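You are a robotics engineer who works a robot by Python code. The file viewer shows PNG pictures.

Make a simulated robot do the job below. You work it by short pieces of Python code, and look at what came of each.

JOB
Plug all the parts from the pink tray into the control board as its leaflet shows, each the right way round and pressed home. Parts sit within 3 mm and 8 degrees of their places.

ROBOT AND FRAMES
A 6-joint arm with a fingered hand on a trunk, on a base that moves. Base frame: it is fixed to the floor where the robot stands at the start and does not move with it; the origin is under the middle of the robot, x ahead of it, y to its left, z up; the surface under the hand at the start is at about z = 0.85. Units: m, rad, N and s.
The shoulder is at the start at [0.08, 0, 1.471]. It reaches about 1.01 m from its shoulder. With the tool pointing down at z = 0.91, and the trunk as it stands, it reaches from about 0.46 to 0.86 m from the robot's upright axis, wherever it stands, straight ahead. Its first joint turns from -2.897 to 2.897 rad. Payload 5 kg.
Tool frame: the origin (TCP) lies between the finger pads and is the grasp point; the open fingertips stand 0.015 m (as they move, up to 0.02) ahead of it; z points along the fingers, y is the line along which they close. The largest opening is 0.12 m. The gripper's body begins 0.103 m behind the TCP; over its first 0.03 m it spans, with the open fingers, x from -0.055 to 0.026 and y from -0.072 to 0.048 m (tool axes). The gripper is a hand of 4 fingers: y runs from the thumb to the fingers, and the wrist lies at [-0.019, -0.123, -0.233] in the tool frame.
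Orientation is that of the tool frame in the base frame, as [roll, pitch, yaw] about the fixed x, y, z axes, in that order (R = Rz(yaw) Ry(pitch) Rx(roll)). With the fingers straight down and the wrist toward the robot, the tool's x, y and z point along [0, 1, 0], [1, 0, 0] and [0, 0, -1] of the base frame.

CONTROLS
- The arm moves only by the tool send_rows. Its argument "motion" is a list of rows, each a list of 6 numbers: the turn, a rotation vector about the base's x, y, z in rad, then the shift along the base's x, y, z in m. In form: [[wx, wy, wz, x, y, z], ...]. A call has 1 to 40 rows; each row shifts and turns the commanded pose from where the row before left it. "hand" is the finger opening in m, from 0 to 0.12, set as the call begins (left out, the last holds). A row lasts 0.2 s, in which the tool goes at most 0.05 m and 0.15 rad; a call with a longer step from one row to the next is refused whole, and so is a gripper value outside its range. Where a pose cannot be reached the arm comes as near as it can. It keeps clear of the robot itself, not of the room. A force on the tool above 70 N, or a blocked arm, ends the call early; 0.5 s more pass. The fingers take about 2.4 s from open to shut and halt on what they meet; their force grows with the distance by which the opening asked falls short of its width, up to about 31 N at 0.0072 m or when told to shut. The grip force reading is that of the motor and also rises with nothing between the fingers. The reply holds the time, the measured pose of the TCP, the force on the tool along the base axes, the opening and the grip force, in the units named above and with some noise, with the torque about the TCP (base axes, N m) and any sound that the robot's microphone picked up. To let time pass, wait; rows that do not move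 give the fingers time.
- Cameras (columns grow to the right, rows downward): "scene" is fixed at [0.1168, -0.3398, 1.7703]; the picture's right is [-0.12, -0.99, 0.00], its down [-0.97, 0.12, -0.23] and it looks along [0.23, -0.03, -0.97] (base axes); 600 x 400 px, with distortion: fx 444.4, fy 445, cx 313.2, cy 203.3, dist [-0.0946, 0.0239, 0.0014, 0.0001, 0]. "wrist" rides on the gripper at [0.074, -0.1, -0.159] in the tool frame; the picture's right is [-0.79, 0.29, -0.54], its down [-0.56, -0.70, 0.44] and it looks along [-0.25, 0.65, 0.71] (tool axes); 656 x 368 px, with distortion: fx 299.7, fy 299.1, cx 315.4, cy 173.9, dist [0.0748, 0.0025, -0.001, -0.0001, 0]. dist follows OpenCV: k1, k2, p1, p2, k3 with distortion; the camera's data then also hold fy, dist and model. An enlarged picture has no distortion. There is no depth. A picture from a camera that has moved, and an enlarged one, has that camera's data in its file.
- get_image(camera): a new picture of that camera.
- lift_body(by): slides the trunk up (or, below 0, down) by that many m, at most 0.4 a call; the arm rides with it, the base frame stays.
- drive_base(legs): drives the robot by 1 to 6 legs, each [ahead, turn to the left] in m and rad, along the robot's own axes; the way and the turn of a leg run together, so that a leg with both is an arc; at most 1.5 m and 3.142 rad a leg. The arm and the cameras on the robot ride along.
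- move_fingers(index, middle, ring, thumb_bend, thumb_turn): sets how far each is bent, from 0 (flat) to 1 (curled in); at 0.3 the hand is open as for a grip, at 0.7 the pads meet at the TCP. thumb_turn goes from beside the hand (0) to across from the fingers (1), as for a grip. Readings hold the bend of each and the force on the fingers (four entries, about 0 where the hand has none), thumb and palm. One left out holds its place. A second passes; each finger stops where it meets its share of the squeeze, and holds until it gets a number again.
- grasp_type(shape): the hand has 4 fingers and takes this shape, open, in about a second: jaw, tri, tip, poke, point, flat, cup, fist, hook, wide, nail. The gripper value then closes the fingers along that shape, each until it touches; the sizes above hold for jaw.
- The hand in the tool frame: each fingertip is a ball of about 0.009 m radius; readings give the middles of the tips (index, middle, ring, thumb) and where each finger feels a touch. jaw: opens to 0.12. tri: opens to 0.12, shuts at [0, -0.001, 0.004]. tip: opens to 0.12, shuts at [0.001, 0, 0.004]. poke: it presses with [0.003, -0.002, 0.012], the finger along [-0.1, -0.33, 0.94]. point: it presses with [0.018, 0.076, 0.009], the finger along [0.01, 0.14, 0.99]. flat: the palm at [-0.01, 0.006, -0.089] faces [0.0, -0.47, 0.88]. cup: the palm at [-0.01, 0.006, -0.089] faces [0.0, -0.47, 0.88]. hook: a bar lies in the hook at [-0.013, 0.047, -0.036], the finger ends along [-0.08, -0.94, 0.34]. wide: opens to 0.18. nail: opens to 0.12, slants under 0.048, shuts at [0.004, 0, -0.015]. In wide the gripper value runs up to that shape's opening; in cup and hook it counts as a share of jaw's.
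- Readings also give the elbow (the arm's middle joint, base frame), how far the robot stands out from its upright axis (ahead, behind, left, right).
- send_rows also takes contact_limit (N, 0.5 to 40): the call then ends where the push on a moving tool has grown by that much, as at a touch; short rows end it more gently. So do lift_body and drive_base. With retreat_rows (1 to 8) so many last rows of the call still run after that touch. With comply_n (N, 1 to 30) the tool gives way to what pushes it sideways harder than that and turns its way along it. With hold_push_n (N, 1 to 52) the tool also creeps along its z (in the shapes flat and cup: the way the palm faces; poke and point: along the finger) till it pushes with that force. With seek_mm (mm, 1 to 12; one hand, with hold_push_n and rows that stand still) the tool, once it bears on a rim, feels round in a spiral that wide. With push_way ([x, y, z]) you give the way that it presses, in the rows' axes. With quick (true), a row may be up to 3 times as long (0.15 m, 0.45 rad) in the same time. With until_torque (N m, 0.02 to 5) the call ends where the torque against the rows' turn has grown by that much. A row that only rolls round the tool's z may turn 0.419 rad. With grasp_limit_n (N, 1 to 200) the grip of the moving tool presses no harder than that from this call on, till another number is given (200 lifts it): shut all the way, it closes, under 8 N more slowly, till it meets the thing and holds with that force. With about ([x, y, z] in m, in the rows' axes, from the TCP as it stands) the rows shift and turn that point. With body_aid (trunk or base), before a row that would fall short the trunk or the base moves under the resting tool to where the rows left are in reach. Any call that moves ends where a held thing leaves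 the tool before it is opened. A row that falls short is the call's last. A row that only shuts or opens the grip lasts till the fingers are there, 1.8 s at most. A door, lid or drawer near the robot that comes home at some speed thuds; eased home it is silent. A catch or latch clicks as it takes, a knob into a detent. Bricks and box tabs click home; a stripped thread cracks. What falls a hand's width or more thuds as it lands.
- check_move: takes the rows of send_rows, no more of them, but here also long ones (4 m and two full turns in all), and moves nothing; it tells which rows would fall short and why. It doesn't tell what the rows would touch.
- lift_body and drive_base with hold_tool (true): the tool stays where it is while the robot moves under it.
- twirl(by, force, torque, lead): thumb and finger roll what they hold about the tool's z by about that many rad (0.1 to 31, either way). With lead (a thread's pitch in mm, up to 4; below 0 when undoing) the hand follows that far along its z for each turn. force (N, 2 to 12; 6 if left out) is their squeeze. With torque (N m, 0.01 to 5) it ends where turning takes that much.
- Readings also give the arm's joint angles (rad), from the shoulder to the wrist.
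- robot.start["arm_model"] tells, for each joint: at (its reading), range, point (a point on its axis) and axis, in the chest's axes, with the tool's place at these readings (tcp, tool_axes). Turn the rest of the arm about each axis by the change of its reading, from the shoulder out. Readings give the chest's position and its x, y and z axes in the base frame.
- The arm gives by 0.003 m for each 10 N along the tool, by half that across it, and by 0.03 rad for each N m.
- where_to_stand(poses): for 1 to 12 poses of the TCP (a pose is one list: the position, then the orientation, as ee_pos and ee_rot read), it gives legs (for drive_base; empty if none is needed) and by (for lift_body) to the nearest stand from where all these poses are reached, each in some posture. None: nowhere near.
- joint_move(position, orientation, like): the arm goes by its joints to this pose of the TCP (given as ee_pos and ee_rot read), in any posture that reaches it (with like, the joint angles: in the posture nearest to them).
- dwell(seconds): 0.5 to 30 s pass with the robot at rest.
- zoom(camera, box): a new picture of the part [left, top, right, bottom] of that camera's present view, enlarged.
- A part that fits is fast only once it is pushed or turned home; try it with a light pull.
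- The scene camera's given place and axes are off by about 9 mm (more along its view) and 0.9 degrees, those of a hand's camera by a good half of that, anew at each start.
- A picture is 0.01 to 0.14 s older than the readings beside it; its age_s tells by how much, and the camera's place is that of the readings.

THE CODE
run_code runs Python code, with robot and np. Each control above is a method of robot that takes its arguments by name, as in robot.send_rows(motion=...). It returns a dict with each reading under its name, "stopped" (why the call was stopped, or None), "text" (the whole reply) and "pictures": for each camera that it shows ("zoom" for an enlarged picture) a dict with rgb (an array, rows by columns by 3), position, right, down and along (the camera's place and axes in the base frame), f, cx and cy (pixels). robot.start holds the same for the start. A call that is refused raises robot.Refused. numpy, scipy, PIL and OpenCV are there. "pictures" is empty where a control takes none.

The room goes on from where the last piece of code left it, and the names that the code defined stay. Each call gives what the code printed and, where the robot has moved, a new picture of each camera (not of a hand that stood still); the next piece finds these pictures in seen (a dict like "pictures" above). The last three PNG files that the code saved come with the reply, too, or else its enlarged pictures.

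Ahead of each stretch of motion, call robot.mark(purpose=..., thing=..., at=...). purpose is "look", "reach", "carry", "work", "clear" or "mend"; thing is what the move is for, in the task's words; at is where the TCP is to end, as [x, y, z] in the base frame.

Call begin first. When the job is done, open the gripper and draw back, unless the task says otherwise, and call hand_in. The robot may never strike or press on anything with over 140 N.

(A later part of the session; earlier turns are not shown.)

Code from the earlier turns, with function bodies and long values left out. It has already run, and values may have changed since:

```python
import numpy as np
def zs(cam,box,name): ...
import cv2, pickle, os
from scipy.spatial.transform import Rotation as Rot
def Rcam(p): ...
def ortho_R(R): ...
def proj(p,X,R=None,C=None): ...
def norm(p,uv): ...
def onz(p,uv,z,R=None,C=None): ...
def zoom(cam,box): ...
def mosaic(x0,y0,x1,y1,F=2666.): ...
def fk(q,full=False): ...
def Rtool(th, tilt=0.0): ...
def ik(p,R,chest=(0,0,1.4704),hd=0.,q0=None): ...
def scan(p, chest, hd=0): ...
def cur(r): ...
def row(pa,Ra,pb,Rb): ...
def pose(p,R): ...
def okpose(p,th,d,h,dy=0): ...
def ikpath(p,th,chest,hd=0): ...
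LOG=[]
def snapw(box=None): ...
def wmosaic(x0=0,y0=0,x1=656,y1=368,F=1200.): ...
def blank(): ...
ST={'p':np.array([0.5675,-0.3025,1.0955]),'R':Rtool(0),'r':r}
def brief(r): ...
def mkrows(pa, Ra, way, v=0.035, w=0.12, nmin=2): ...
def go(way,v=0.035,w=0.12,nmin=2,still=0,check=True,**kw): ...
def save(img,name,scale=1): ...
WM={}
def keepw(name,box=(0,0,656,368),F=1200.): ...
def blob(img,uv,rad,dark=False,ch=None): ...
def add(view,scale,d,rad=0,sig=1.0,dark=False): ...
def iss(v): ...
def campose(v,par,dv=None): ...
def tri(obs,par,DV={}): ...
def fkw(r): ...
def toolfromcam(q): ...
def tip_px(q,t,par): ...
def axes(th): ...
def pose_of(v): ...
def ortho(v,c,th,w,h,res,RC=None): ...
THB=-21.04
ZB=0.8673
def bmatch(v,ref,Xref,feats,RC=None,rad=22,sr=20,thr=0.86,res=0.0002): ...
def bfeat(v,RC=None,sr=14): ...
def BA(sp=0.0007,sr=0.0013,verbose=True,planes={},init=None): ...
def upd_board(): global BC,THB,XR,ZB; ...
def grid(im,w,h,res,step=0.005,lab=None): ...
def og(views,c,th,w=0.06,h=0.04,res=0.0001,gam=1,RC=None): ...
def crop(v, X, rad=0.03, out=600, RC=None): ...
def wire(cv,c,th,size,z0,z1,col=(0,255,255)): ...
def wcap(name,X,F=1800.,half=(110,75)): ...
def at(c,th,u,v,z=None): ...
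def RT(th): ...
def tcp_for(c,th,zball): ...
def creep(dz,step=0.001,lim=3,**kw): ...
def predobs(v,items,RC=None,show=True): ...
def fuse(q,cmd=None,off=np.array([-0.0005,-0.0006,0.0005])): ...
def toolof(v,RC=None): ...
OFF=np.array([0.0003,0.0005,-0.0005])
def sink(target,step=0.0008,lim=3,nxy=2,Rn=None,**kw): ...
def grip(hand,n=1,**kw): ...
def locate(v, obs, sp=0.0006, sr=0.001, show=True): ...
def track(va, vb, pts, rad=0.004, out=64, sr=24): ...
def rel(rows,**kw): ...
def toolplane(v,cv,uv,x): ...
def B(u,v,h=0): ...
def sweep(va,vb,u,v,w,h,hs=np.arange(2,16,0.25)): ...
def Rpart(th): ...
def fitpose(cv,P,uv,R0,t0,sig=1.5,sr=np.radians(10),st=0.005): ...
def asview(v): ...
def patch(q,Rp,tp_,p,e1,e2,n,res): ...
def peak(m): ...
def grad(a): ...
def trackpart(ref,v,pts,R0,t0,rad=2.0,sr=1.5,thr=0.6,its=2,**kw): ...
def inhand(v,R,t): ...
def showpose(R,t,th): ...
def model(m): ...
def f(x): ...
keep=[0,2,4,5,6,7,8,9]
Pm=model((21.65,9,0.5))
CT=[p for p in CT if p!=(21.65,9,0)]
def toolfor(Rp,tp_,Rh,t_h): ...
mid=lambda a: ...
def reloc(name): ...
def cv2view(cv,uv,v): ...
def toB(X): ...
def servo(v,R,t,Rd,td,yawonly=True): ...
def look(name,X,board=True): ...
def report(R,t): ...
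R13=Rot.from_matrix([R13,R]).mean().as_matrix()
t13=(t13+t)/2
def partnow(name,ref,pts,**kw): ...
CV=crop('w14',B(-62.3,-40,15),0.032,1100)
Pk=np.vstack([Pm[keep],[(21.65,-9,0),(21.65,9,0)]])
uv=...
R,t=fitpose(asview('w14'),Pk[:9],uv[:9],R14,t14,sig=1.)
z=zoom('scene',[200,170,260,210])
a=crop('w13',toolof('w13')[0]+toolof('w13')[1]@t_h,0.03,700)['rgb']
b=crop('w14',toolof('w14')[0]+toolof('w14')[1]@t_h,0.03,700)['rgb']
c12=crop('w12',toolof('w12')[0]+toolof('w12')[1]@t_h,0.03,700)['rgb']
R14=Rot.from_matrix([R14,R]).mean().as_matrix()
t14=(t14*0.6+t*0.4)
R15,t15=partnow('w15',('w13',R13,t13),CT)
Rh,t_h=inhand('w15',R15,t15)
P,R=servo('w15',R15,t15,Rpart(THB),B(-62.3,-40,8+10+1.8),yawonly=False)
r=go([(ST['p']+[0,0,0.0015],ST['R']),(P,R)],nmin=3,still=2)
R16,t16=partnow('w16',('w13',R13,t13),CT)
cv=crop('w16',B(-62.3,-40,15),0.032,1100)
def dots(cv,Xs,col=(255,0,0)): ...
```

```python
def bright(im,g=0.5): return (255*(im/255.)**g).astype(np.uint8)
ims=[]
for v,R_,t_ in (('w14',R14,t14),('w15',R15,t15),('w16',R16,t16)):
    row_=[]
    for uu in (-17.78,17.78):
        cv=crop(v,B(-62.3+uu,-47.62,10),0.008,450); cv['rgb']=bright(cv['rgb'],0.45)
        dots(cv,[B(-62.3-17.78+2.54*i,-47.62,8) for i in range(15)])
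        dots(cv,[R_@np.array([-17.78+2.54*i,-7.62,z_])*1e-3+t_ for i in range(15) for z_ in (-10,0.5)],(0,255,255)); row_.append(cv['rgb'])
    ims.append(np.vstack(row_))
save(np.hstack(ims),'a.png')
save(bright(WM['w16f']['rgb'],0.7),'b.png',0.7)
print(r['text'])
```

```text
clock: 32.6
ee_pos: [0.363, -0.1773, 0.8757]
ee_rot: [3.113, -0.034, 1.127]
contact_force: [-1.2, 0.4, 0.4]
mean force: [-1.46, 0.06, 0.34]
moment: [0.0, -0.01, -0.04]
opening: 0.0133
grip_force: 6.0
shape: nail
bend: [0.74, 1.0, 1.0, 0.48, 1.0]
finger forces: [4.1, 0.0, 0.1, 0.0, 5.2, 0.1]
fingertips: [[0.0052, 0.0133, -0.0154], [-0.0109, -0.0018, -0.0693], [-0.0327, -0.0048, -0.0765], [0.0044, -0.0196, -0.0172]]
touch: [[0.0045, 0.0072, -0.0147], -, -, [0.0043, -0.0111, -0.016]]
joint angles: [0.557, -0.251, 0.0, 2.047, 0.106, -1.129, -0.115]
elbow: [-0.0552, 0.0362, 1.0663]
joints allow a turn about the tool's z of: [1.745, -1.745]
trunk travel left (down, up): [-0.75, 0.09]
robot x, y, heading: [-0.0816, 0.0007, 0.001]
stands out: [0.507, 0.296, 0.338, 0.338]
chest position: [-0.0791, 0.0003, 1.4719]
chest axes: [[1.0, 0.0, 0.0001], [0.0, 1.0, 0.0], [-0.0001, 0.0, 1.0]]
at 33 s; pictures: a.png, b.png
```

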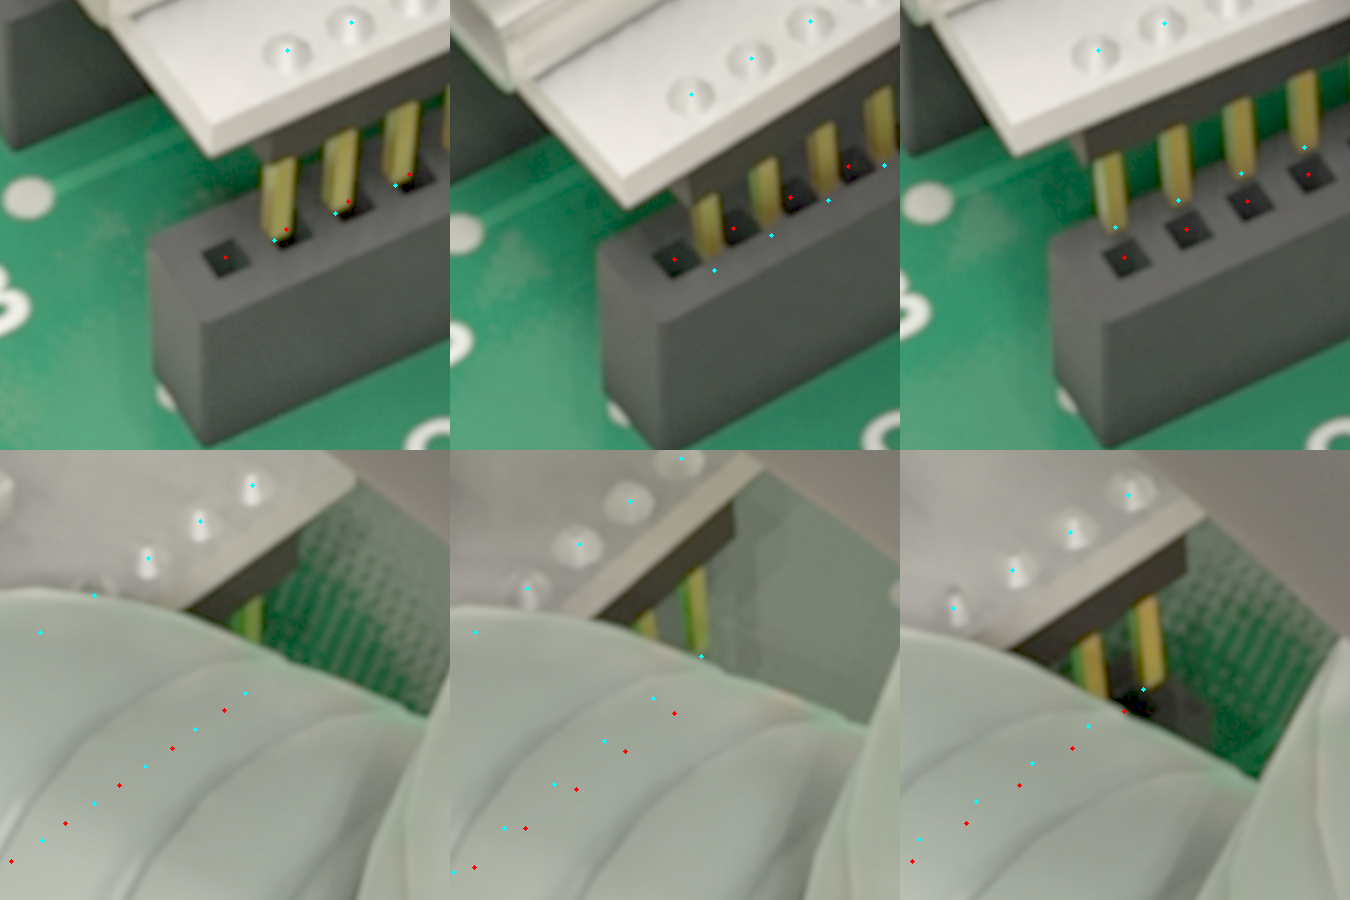

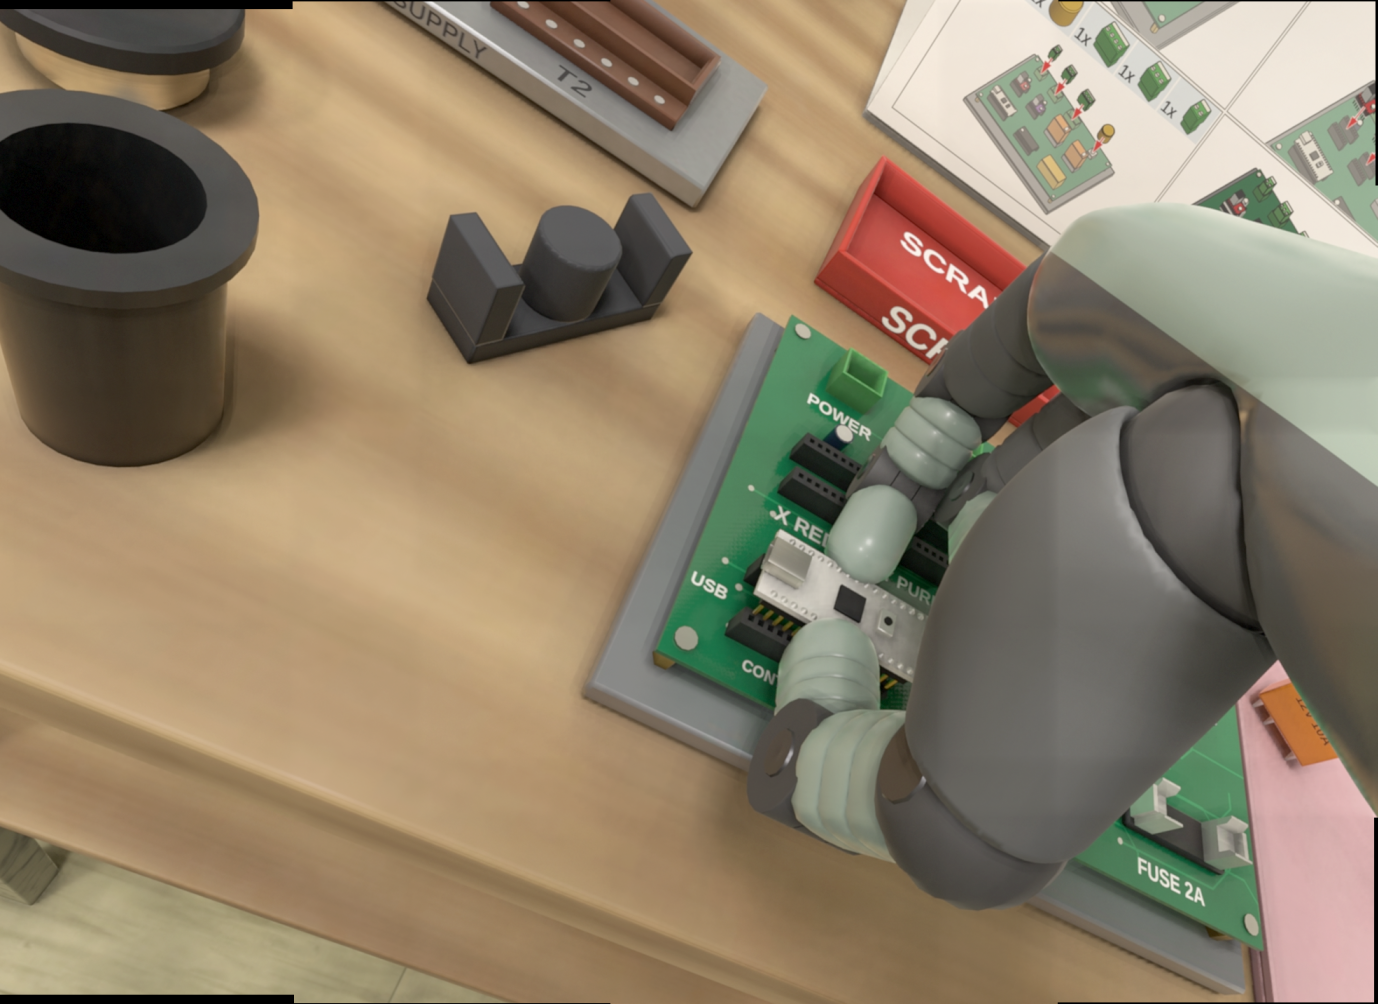

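```python
tipc=t16+R16@np.array([0,0,-0.010]); print(toB(tipc))
dR=Rot.from_rotvec([0,0,np.radians(3.0)]).as_matrix()@Rot.from_rotvec(axes(THB)[1]*np.radians(1.5)).as_matrix()
tgt=B(-62.3,-40,0); tgt[2]=tipc[2]+0.0003
P=ST['p']+(tgt-tipc)+(dR-np.eye(3))@(toolof('w16')[0]-tipc); R=dR@ST['R']
d=row(ST['p'],ST['R'],P,R); d=np.array(d)
rows=[d/2,d/2,np.zeros(6)]+[[0,0,0,0,0,-0.0006]]*6+[np.zeros(6)]*2
p_before=ST['p'].copy()
r=rel(rows,contact_limit=3.5)
if r['stopped']: ST['p']=np.r_[P[:2],(r['ee_pos'][2]+fkw(r)[0][2])/2+OFF[2]]; ST['R']=R
Rh,t_h=inhand('w16',R16,t16)
q=look('w17',B(-62.3,-40,15)); R17,t17=partnow('w17',('w13',R13,t13),CT[:-2]); print(inhand('w17',R17,t17))
cv=crop('w17',B(-62.3,-40,15),0.032,1100); cv['rgb']=bright(cv['rgb'],0.7)
dots(cv,[B(-62.3-17.78+2.54*i,-47.62,8) for i in range(4)])
save(cv['rgb'],'a.png')
```

```text
[-61.3294 -39.4317   8.2098]
t 35.1 p [ 0.362  -0.1759  0.8745] th -22.77 z [ 0.0492  0.0487 -0.9976] F [-0.1, 0.5, 0.6] M [0.0, -0.02, 0.0] open 0.0134 grip 6.1 stop stopped in row 10: the force on the tool changed by as much as was asked; the commanded pose now lies on the row's line, as far along as the tool got
tips [0.0052, 0.0133, -0.0154] [0.0041, -0.0181, -0.0167] ff [5.2, 0.1, 0.1, 0.0, 5.1, 0.1] touch [[0.0055, 0.0078, -0.0149], None, None, [0.0046, -0.01, -0.0166]] meanF None sound None
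w17f n 8 rms 0.25 d [ 0.1 -0.2 -0.5 -0.6  1.2 -0.1] tool [ 0.3618 -0.1745  0.8748]
 fit n 11 rms 0.95 rot deg [ 1.19 -0.98  0.76] sd [0.49 0.44 0.26] dt mm [-0.49 -0.58  1.56] sd [0.29 0.37 0.55]
 fit n 11 rms 1.11 rot deg [-0.19  0.03  0.04] sd [0.5  0.44 0.26] dt mm [-0.08 -0.15  0.21] sd [0.3  0.38 0.56]
  board uvh [-63.82 -40.48  18.47] rot [-0.34 -2.01  0.04]
(array([[-0.9947,  0.0251,  0.1   ],
       [ 0.0282,  0.9991,  0.0305],
       [-0.0991,  0.0332, -0.9945]]), array([ 0.0033, -0.001 , -0.0153]))
at 35 s; pictures: scene, wrist, a.png
```

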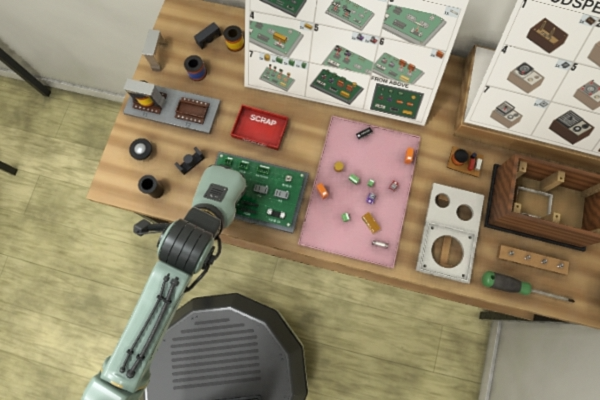

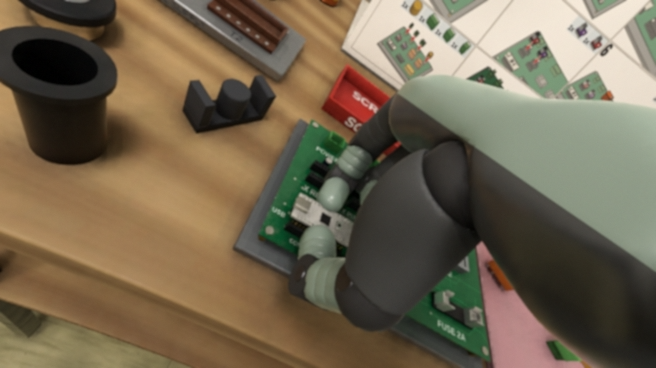

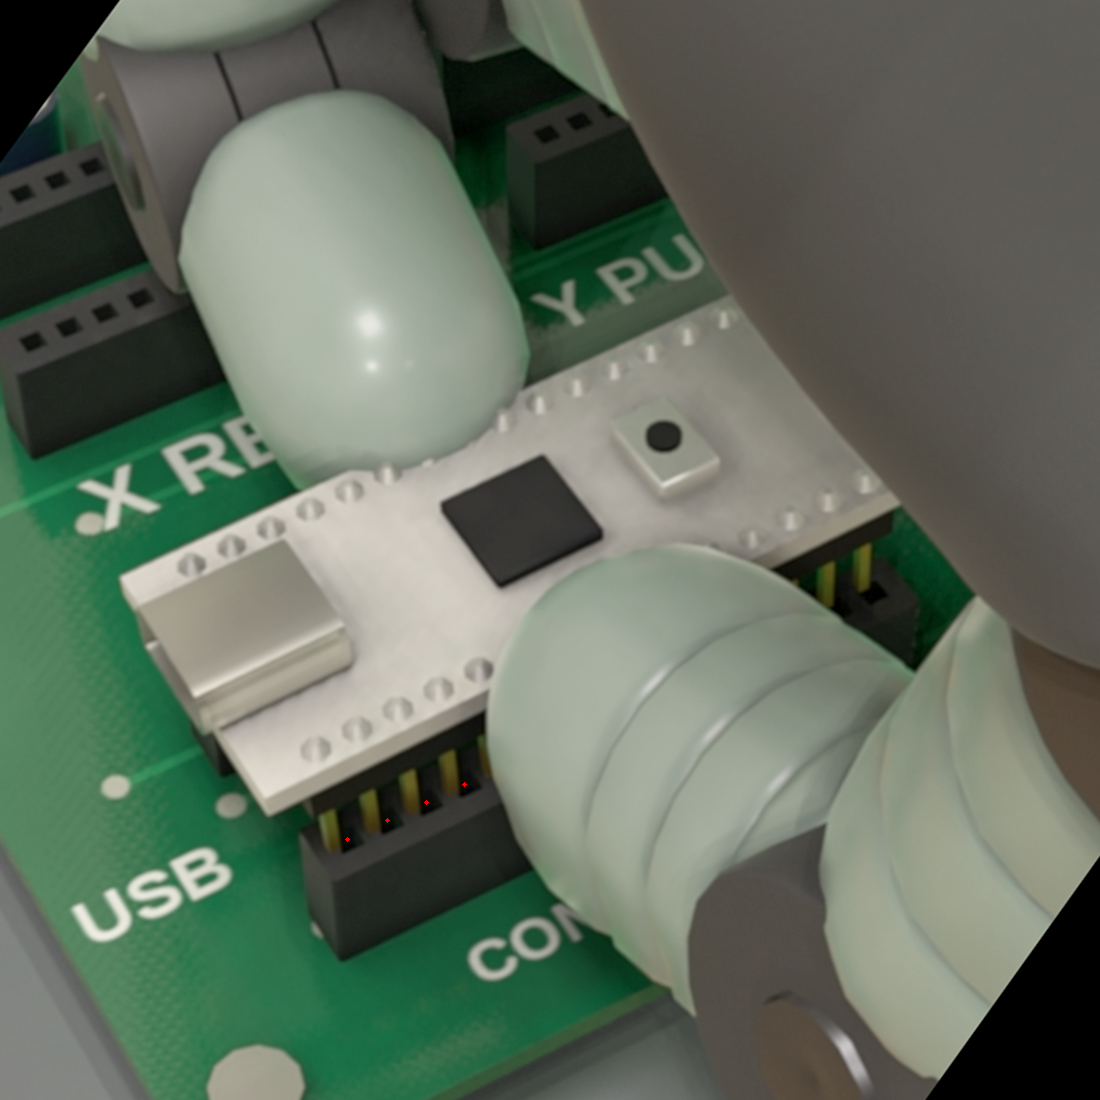

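```python
UB,VB=axes(THB)
d=(1.15*UB+0.35*VB)*1e-3
robot.mark(purpose='work',thing='controller',at=list(map(float,ST['p']+d-[0,0,0.006])))
r=rel([[0,0,0,*(d/5)]]*5+[[0]*6]*3,hold_push_n=2.5,push_way=[0,0,-1]); print(r['text'])
def resync():
    r=ST['r']; ST['p'][2]=(r['ee_pos'][2]+fkw(r)[0][2])/2+OFF[2]-0.0003*(r.get('mean force') or r['contact_force'])[2]
resync()
Rh,t_h=inhand('w17',R17,t17)
q=look('w18',B(-62.3,-40,15)); R18,t18=partnow('w18',('w13',R13,t13),CT[:-2]); print(inhand('w18',R18,t18))
cv=crop('w18',B(-62.3,-40,15),0.032,1100); cv['rgb']=bright(cv['rgb'],0.7)
dots(cv,[B(-62.3-17.78+2.54*i,-47.62,8) for i in range(4)])
save(cv['rgb'],'a.png')
```

```text
t 36.9 p [ 0.3628 -0.1755  0.8745] th -22.77 z [ 0.0492  0.0487 -0.9976] F [0.6, 1.8, 3.2] M [-0.02, -0.01, -0.01] open 0.0135 grip 6.2 stop None
tips [0.0052, 0.0133, -0.0154] [0.0025, -0.0186, -0.0169] ff [4.9, 0.1, 0.1, 0.0, 6.1, 0.0] touch [[0.0047, 0.0065, -0.0154], None, None, [0.003, -0.0108, -0.0148]] meanF [0.13, 0.74, 3.01] sound None
clock: 36.9
ee_pos: [0.3628, -0.1755, 0.8745]
ee_rot: [3.115, -0.064, 1.175]
contact_force: [0.6, 1.8, 3.2]
mean force: [0.13, 0.74, 3.01]
moment: [-0.02, -0.01, -0.01]
opening: 0.0135
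grip_force: 6.2
shape: nail
bend: [0.74, 1.0, 1.0, 0.48, 1.0]
finger forces: [4.9, 0.1, 0.1, 0.0, 6.1, 0.0]
fingertips: [[0.0052, 0.0133, -0.0154], [-0.0109, -0.0018, -0.0693], [-0.0327, -0.0048, -0.0765], [0.0025, -0.0186, -0.0169]]
touch: [[0.0047, 0.0065, -0.0154], -, -, [0.003, -0.0108, -0.0148]]
joint angles: [0.602, -0.243, 0.0, 2.032, 0.195, -1.143, -0.204]
elbow: [-0.0484, 0.0308, 1.0649]
joints allow a turn about the tool's z of: [1.745, -1.745]
trunk travel left (down, up): [-0.75, 0.09]
robot x, y, heading: [-0.0816, 0.0007, 0.001]
stands out: [0.508, 0.296, 0.338, 0.338]
chest position: [-0.0791, 0.0005, 1.4719]
chest axes: [[1.0, 0.0, 0.0002], [0.0, 1.0, -0.0001], [-0.0002, 0.0001, 1.0]]
w18f n 9 rms 0.32 d [ 0.3 -0.3 -0.5 -0.7  1.2  0.1] tool [ 0.3616 -0.1754  0.8744]
 fit n 11 rms 0.55 rot deg [-0.07  5.37  0.53] sd [0.43 0.37 0.23] dt mm [ 0.18 -0.14  0.25] sd [0.29 0.37 0.56]
 fit n 11 rms 0.34 rot deg [ 0.17 -0.15 -0.2 ] sd [0.42 0.37 0.22] dt mm [ 0.12  0.19 -0.23] sd [0.29 0.37 0.55]
  board uvh [-62.69 -40.32  18.09] rot [-0.23  3.21  0.33]
(array([[-0.9995,  0.0308,  0.0091],
       [ 0.0311,  0.999 ,  0.0317],
       [-0.0081,  0.032 , -0.9995]]), array([ 0.003 , -0.0009, -0.0153]))
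at 37 s; pictures: scene, wrist, a.png
```

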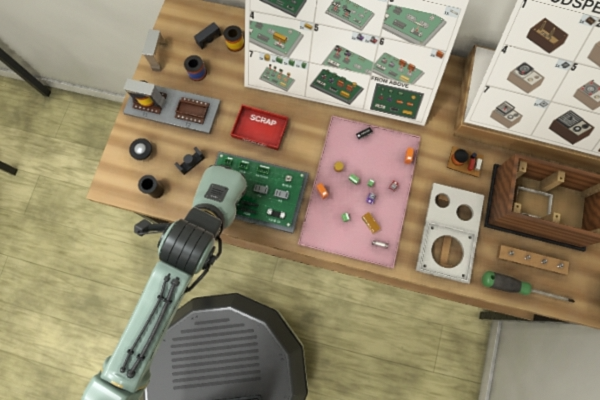

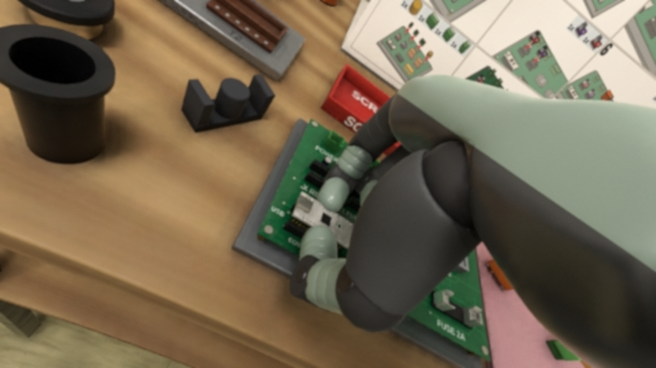

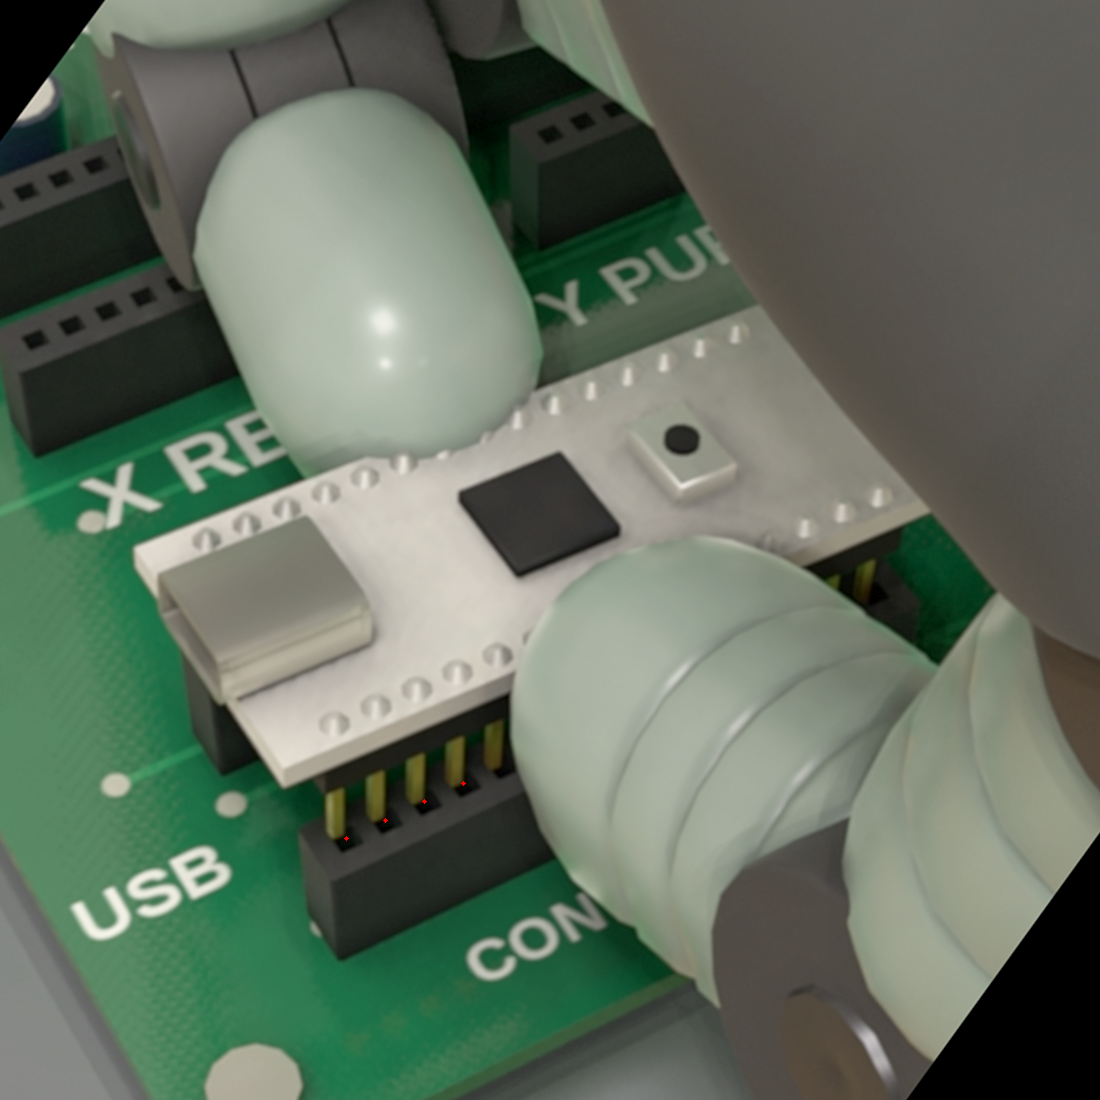

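```python
d=(0.8*UB+0.15*VB)*1e-3
r=rel([[0,0,0,0,0,0.0014],[0,0,0,*(d/2)],[0,0,0,*(d/2)],[0]*6],grasp_limit_n=12,hand=0.0)
Rh,t_h=inhand('w18',R18,t18)
def shot(name,X,ref,pts,rad=0.032,fn='a.png',mark=None):
    global Rh,t_h
    look(name,X); R,t=partnow(name,ref,pts); Rh,t_h=inhand(name,R,t); print('  inhand',t_h)
    cv=crop(name,X,rad,1000); cv['rgb']=bright(cv['rgb'],0.7)
    if mark is not None: dots(cv,mark)
    save(cv['rgb'],fn); return R,t
HOL=[B(-62.3-17.78+2.54*i,-47.62,8) for i in (0,1,2,3,14)]
R19,t19=shot('w19',B(-62.3,-40,15),('w13',R13,t13),CT[:-2],mark=HOL); print(toB(t19+R19@np.array([0,0,-0.010])))
```

```text
t 37.7 p [ 0.3621 -0.1767  0.8755] th -22.77 z [ 0.0492  0.0487 -0.9976] F [-0.3, 0.8, 0.4] M [-0.03, 0.01, 0.02] open 0.0117 grip 12.2 stop None
tips [0.0061, 0.0128, -0.0154] [0.0037, -0.0184, -0.0171] ff [10.7, 0.0, 0.1, 0.1, 11.3, 0.0] touch [[0.0048, 0.0066, -0.0151], None, None, [0.0039, -0.0112, -0.0156]] meanF None sound None
w19f n 10 rms 2.95 d [ 0.4 -0.5 -1.4 -0.7  1.1 -0. ] tool [ 0.3613 -0.176   0.8753]
 fit n 11 rms 0.75 rot deg [0.8  2.85 1.03] sd [0.44 0.37 0.22] dt mm [-0.49 -0.55 -0.26] sd [0.31 0.39 0.59]
 fit n 11 rms 0.67 rot deg [-0.02 -0.08 -0.1 ] sd [0.44 0.37 0.22] dt mm [-0.03 -0.06  0.08] sd [0.3  0.39 0.58]
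  board uvh [-62.47 -40.98  18.86] rot [0.54 6.02 1.27]
  inhand [ 0.0035 -0.0016 -0.0152]
[-63.5171 -40.8942   8.9142]
at 38 s; pictures: scene, wrist, a.png
```

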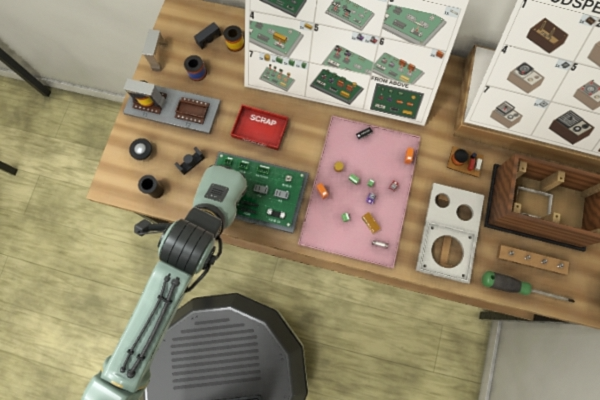

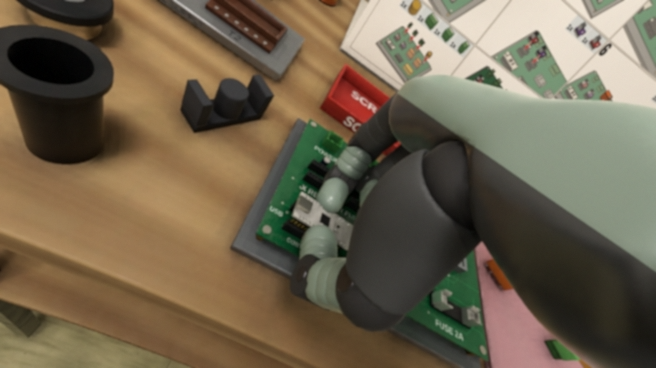

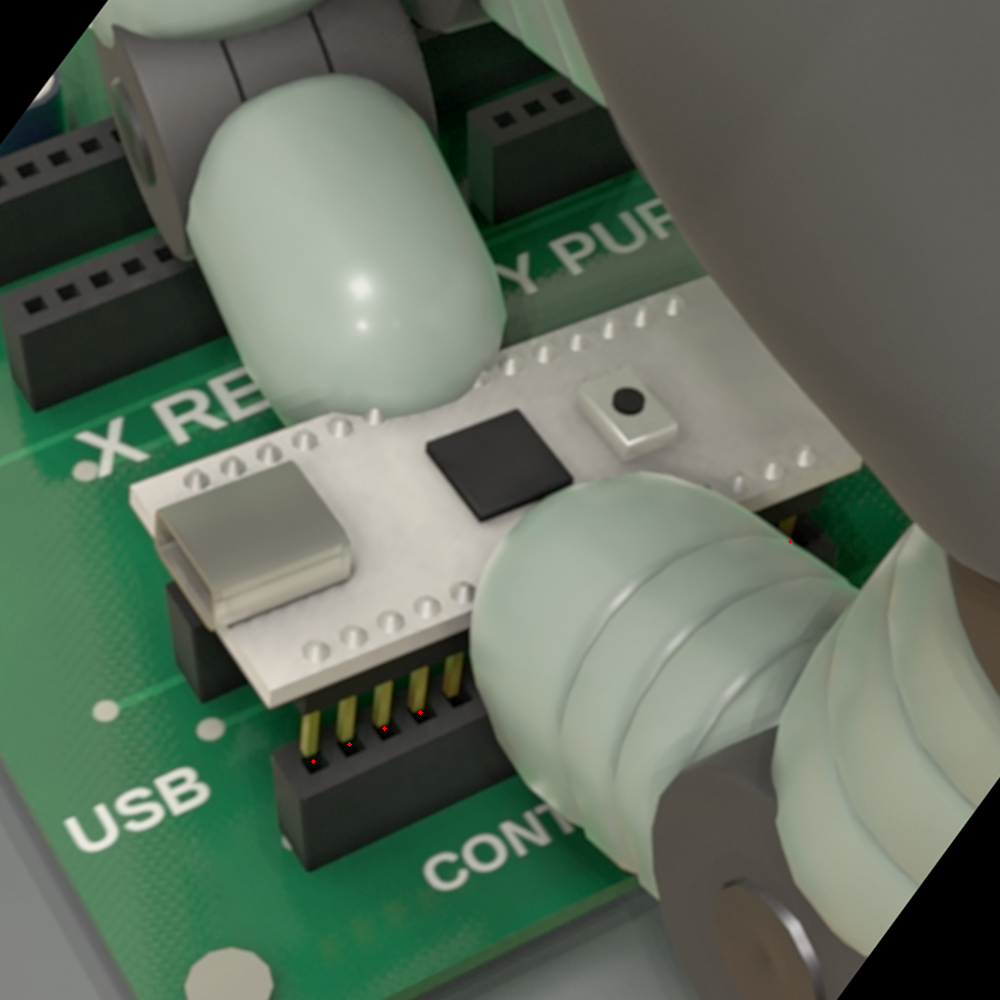

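```python
d=(-0.6*UB+0.2*VB)*1e-3
r=rel([[0,0,0,*(d/2)]]*2+[[0]*6]*5,hold_push_n=10,push_way=[0,0,-1]); print(r['text']); resync()
R20,t20=shot('w20',B(-62.3,-40,15),('w13',R13,t13),CT[:-2],mark=HOL); print(toB(t20+R20@np.array([0,0,-0.010])))
```

```text
t 39.5 p [ 0.3629 -0.1769  0.8732] th -22.84 z [ 0.0511  0.0479 -0.9975] F [-0.7, 1.8, 8.3] M [0.03, 0.05, -0.03] open 0.013 grip 12.2 stop None
tips [0.0061, 0.0128, -0.0154] [0.0033, -0.0175, -0.0181] ff [13.4, 0.1, 0.0, 0.0, 18.2, 0.1] touch [[0.0052, 0.0074, -0.0155], None, None, [0.0021, -0.0118, -0.0139]] meanF [-1.42, 1.28, 9.75] sound None
clock: 39.5
ee_pos: [0.3629, -0.1769, 0.8732]
ee_rot: [3.113, -0.064, 1.174]
contact_force: [-0.7, 1.8, 8.3]
mean force: [-1.42, 1.28, 9.75]
moment: [0.03, 0.05, -0.03]
opening: 0.013
grip_force: 12.2
shape: nail
bend: [0.74, 1.0, 1.0, 0.48, 1.0]
finger forces: [13.4, 0.1, 0.0, 0.0, 18.2, 0.1]
fingertips: [[0.0061, 0.0128, -0.0154], [-0.011, -0.0016, -0.0689], [-0.0327, -0.0048, -0.0765], [0.0033, -0.0175, -0.0181]]
touch: [[0.0052, 0.0074, -0.0155], -, -, [0.0021, -0.0118, -0.0139]]
joint angles: [0.602, -0.243, 0.0, 2.026, 0.197, -1.136, -0.206]
elbow: [-0.0501, 0.0353, 1.0634]
joints allow a turn about the tool's z of: [1.745, -1.745]
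trunk travel left (down, up): [-0.75, 0.09]
robot x, y, heading: [-0.0816, 0.0007, 0.001]
stands out: [0.507, 0.296, 0.338, 0.338]
chest position: [-0.0817, 0.0002, 1.4714]
chest axes: [[1.0, 0.0, 0.0008], [0.0, 1.0, -0.0004], [-0.0008, 0.0004, 1.0]]
w20f n 9 rms 0.29 d [-0.  -0.2 -0.7 -0.5  1.1  1.3] tool [ 0.3616 -0.1759  0.8733]
 fit n 10 rms 0.69 rot deg [-1.97 -2.71 -0.14] sd [0.69 0.51 0.26] dt mm [0.42 0.9  0.43] sd [0.43 0.53 0.78]
 fit n 11 rms 0.50 rot deg [-0.2   0.34  0.24] sd [0.42 0.36 0.23] dt mm [-0.36 -0.56  0.69] sd [0.3  0.38 0.56]
  board uvh [-62.58 -40.42  17.94] rot [-1.43  3.57  1.42]
  inhand [ 0.0035 -0.0012 -0.0163]
[-63.1976 -40.6792   7.9616]
at 40 s; pictures: scene, wrist, a.png
```

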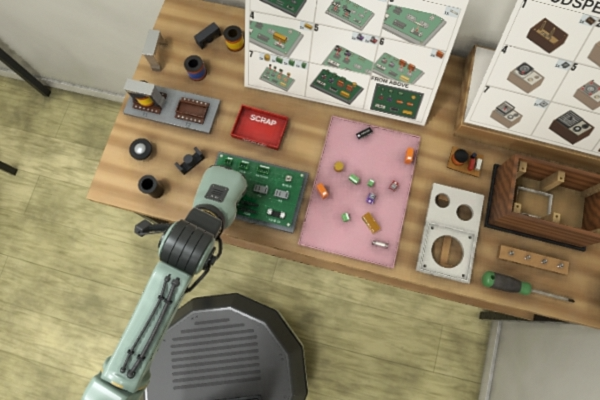

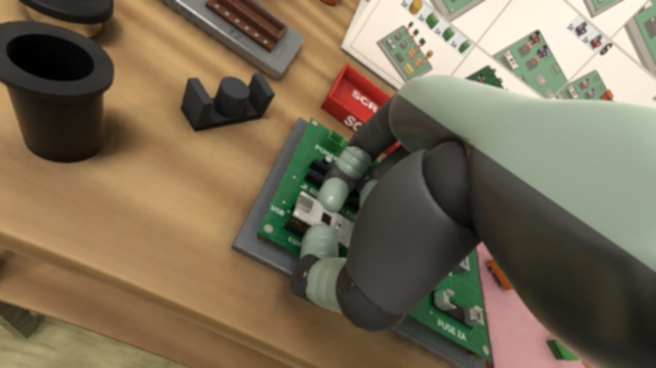

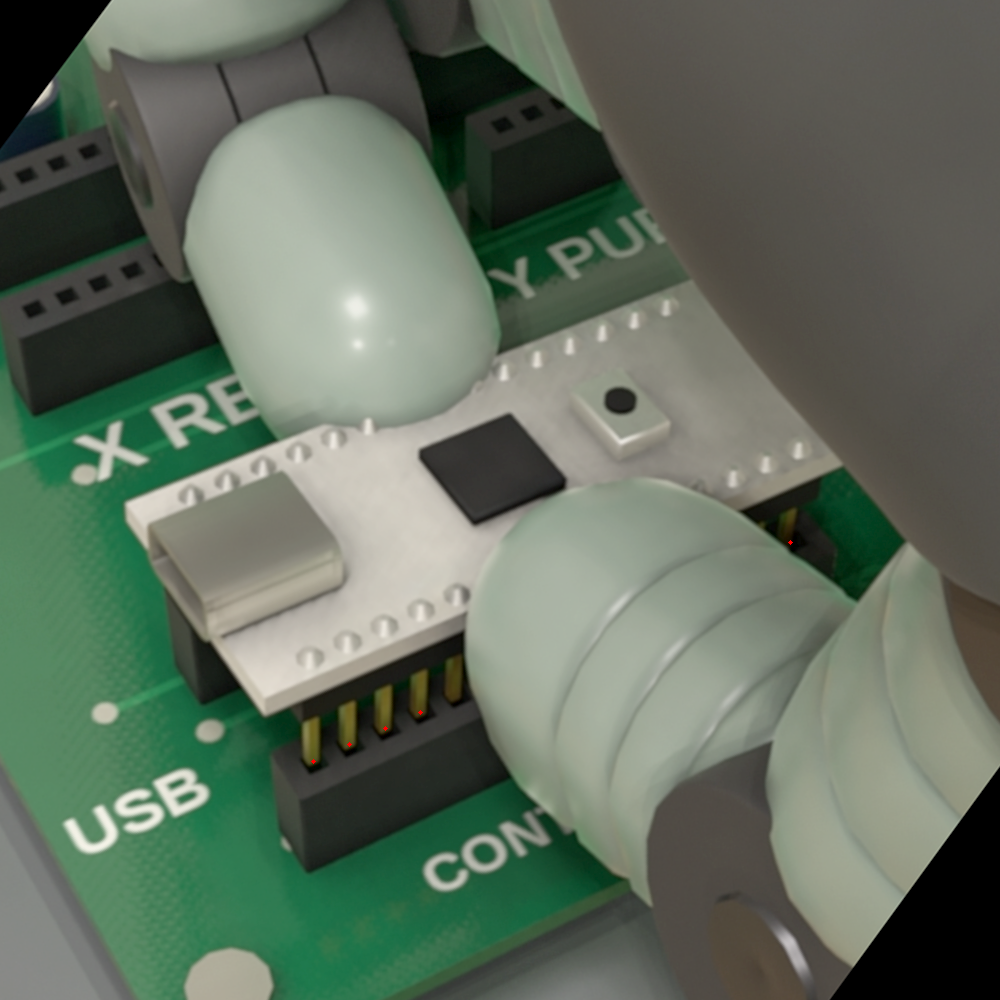

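```python
r=rel([[0,0,0,0,0,0.0025],[0,0,0,0,0,0.0005]])
r=rel([[0]*6,[0,0,0,0,0,0.001],[0,0,0,0,0,0.005],[0,0,0,0,0,0.006]],hand=0.024)
look('w21',B(-62.3,-40,15)); R21,t21=trackpart(('w13',R13,t13),'w21',CT[:-2],Rpart(THB),B(-62.3,-40,17),sr=3,its=3); report(R21,t21)
cv=crop('w21',B(-62.3,-40,15),0.032,1000); cv['rgb']=bright(cv['rgb'],0.7); dots(cv,HOL); save(cv['rgb'],'a.png')
```

```text
t 40.0 p [ 0.363  -0.1769  0.8737] th -22.84 z [ 0.0505  0.0492 -0.9975] F [0.6, 0.4, 4.2] M [0.0, 0.02, 0.01] open 0.0117 grip 12.0 stop None
tips [0.0061, 0.0128, -0.0154] [0.0027, -0.0182, -0.0174] ff [12.1, 0.0, 0.1, 0.0, 15.1, 0.1] touch [[0.005, 0.0071, -0.0155], None, None, [0.0026, -0.0107, -0.0152]] meanF None sound None
t 42.4 p [ 0.363  -0.1779  0.8827] th -22.84 z [ 0.0505  0.0492 -0.9975] F [-0.4, -0.3, 0.6] M [0.03, -0.02, 0.0] open 0.0251 grip 0.1 stop None
tips [0.0042, 0.0219, -0.015] [0.0028, -0.0225, -0.0171] ff [0.1, 0.0, 0.1, 0.0, 0.0, 0.0] touch None meanF None sound None
w21f n 13 rms 0.35 d [-0.  -0.2 -0.1 -0.9  1.4 -0.2] tool [ 0.3615 -0.1759  0.8842]
 fit n 11 rms 6.62 rot deg [-1.29 -1.58  1.85] sd [0.51 0.49 0.28] dt mm [-1.17 -0.47  1.19] sd [0.3  0.38 0.61]
 fit n 11 rms 0.96 rot deg [ 0.16 -0.27 -0.17] sd [0.52 0.46 0.27] dt mm [ 0.09  0.24 -0.32] sd [0.3  0.38 0.6 ]
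 fit n 11 rms 0.98 rot deg [ 0.16 -0.04 -0.05] sd [0.52 0.47 0.27] dt mm [ 0.04  0.07 -0.11] sd [0.3  0.38 0.6 ]
  board uvh [-63.34 -40.16  17.76] rot [-0.97 -1.89  1.63]
at 42 s; pictures: scene, wrist, a.png
```

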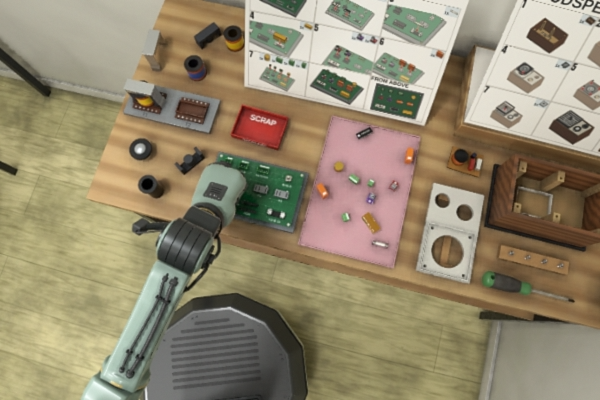

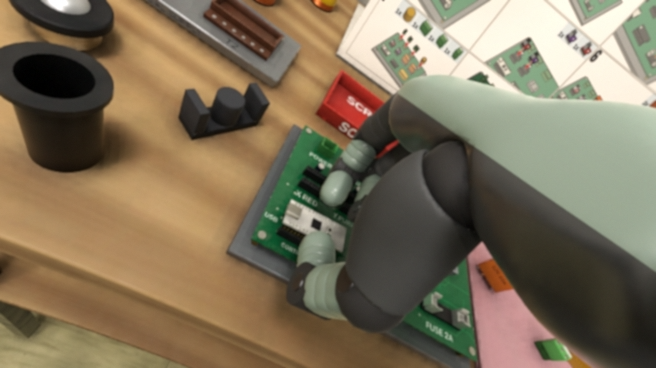

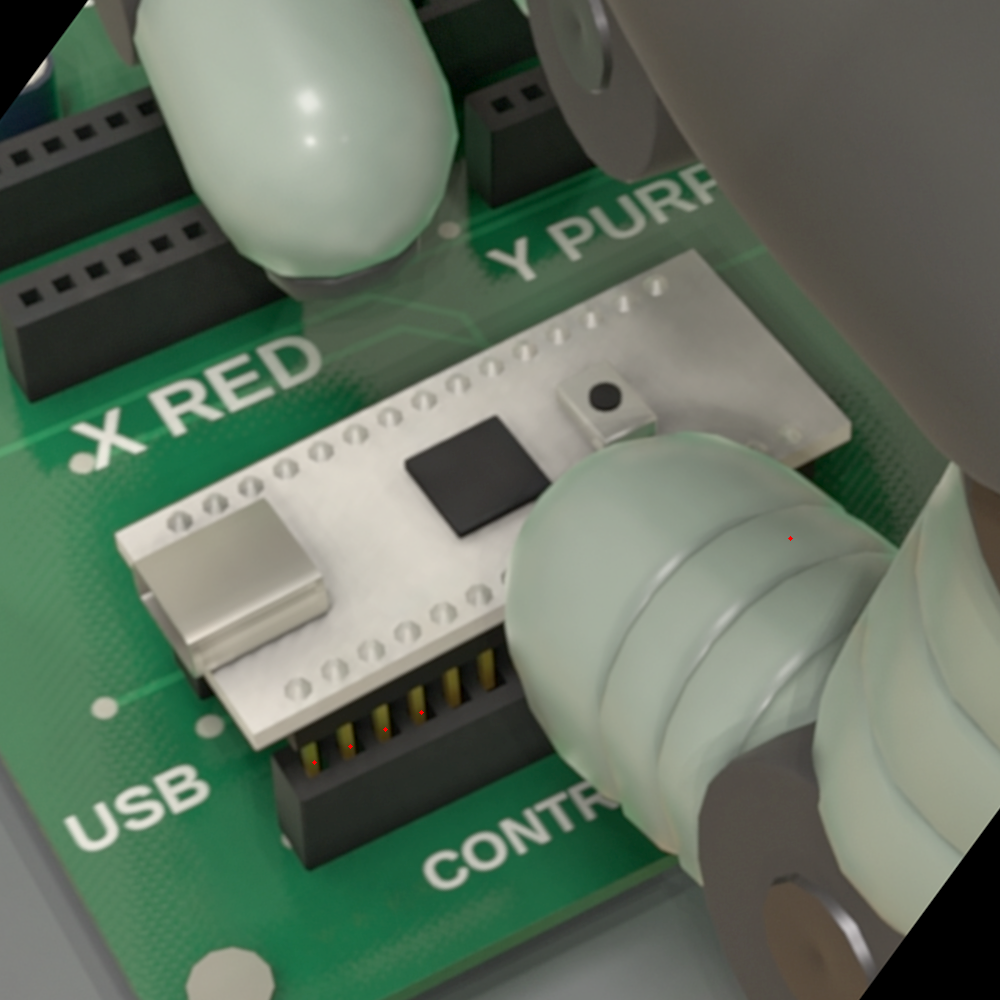

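```python
Rn=Rtool(THB-2); tgt=B(-62.8,-40.1,0); OFFB=np.array([-0.0003,-0.0009,-0.0005])
P=np.r_[tgt[:2],0.8885]-Rn@np.array([0.004,-0.0003,0])+OFFB
robot.mark(purpose='work',thing='controller',at=list(map(float,P-[0,0,0.011])))
r=go([(ST['p']+[0,0,0.003],ST['R']),(P,Rn)],v=0.004,hand=0.0,grasp_limit_n=8,still=1); print(r['fingertips'])
r=rel([[0]*6]*9,hold_push_n=15,push_way=[0,0,-1]); print(r['text']); resync()
look('w22',B(-62.3,-40,15)); 
cv=crop('w22',B(-62.3,-40,15),0.032,1000); cv['rgb']=bright(cv['rgb'],0.7); dots(cv,HOL); save(cv['rgb'],'a.png')
R22,t22=trackpart(('w13',R13,t13),'w22',CT[:-2],Rpart(THB),B(-62.3,-40,15),sr=3,its=3); report(R22,t22)
```

```text
t 43.7 p [ 0.3609 -0.1765  0.886 ] th -23.59 z [ 0.0035  0.0039 -1.    ] F [-0.3, 0.3, 0.4] M [-0.01, -0.01, 0.03] open 0.0 grip 0.1 stop None
[[0.0061, 0.0078, -0.0146], [-0.0103, -0.005, -0.0563], [-0.0337, -0.009, -0.0652], [0.0034, -0.0133, -0.0163]]
t 45.6 p [ 0.3621 -0.1785  0.8814] th -23.77 z [ 0.0129  0.0031 -0.9999] F [0.7, -1.8, 14.5] M [0.07, -0.05, -0.06] open 0.0 grip 7.9 stop None
tips [0.0058, 0.0048, -0.0165] [0.003, -0.0086, -0.017] ff [0.0, 0.1, 0.0, 0.1, 0.1, 0.1] touch None meanF [0.58, -1.47, 11.62] sound None
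clock: 45.6
ee_pos: [0.3621, -0.1785, 0.8814]
ee_rot: [3.131, -0.008, 1.156]
contact_force: [0.7, -1.8, 14.5]
mean force: [0.58, -1.47, 11.62]
moment: [0.07, -0.05, -0.06]
opening: 0.0
grip_force: 7.9
shape: nail
bend: [0.76, 1.0, 1.0, 0.53, 1.0]
finger forces: [0.0, 0.1, 0.0, 0.1, 0.1, 0.1]
fingertips: [[0.0058, 0.0048, -0.0165], [-0.0106, -0.0027, -0.0689], [-0.0334, -0.0049, -0.0784], [0.003, -0.0086, -0.017]]
joint angles: [0.555, -0.236, 0.0, 2.058, 0.099, -1.173, -0.145]
elbow: [-0.0478, 0.0305, 1.0653]
joints allow a turn about the tool's z of: [1.745, -1.745]
trunk travel left (down, up): [-0.75, 0.09]
robot x, y, heading: [-0.0816, 0.0007, 0.001]
stands out: [0.502, 0.296, 0.338, 0.338]
chest position: [-0.0799, 0.0004, 1.4705]
chest axes: [[1.0, 0.0, 0.0009], [0.0, 1.0, -0.0001], [-0.0009, 0.0001, 1.0]]
w22f n 11 rms 0.35 d [ 0.1 -0.3 -0.4 -0.2  0.7  1.6] tool [ 0.3609 -0.1779  0.8816]
 fit n 5 rms 0.32 rot deg [-0.83  0.37  1.81] sd [2.13 1.65 1.19] dt mm [-0.7  -0.68  1.79] sd [0.5  0.89 1.28]
 fit n 5 rms 0.15 rot deg [0.4  0.17 0.25] sd [2.07 1.6  1.17] dt mm [-0.21 -0.22  0.48] sd [0.49 0.88 1.27]
 fit n 5 rms 0.09 rot deg [-0.45 -0.    0.02] sd [2.08 1.6  1.17] dt mm [-0.02 -0.04  0.02] sd [0.49 0.87 1.26]
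  board uvh [-63.22 -40.94  17.29] rot [-0.88  0.54  2.08]
at 46 s; pictures: scene, wrist, a.png
```

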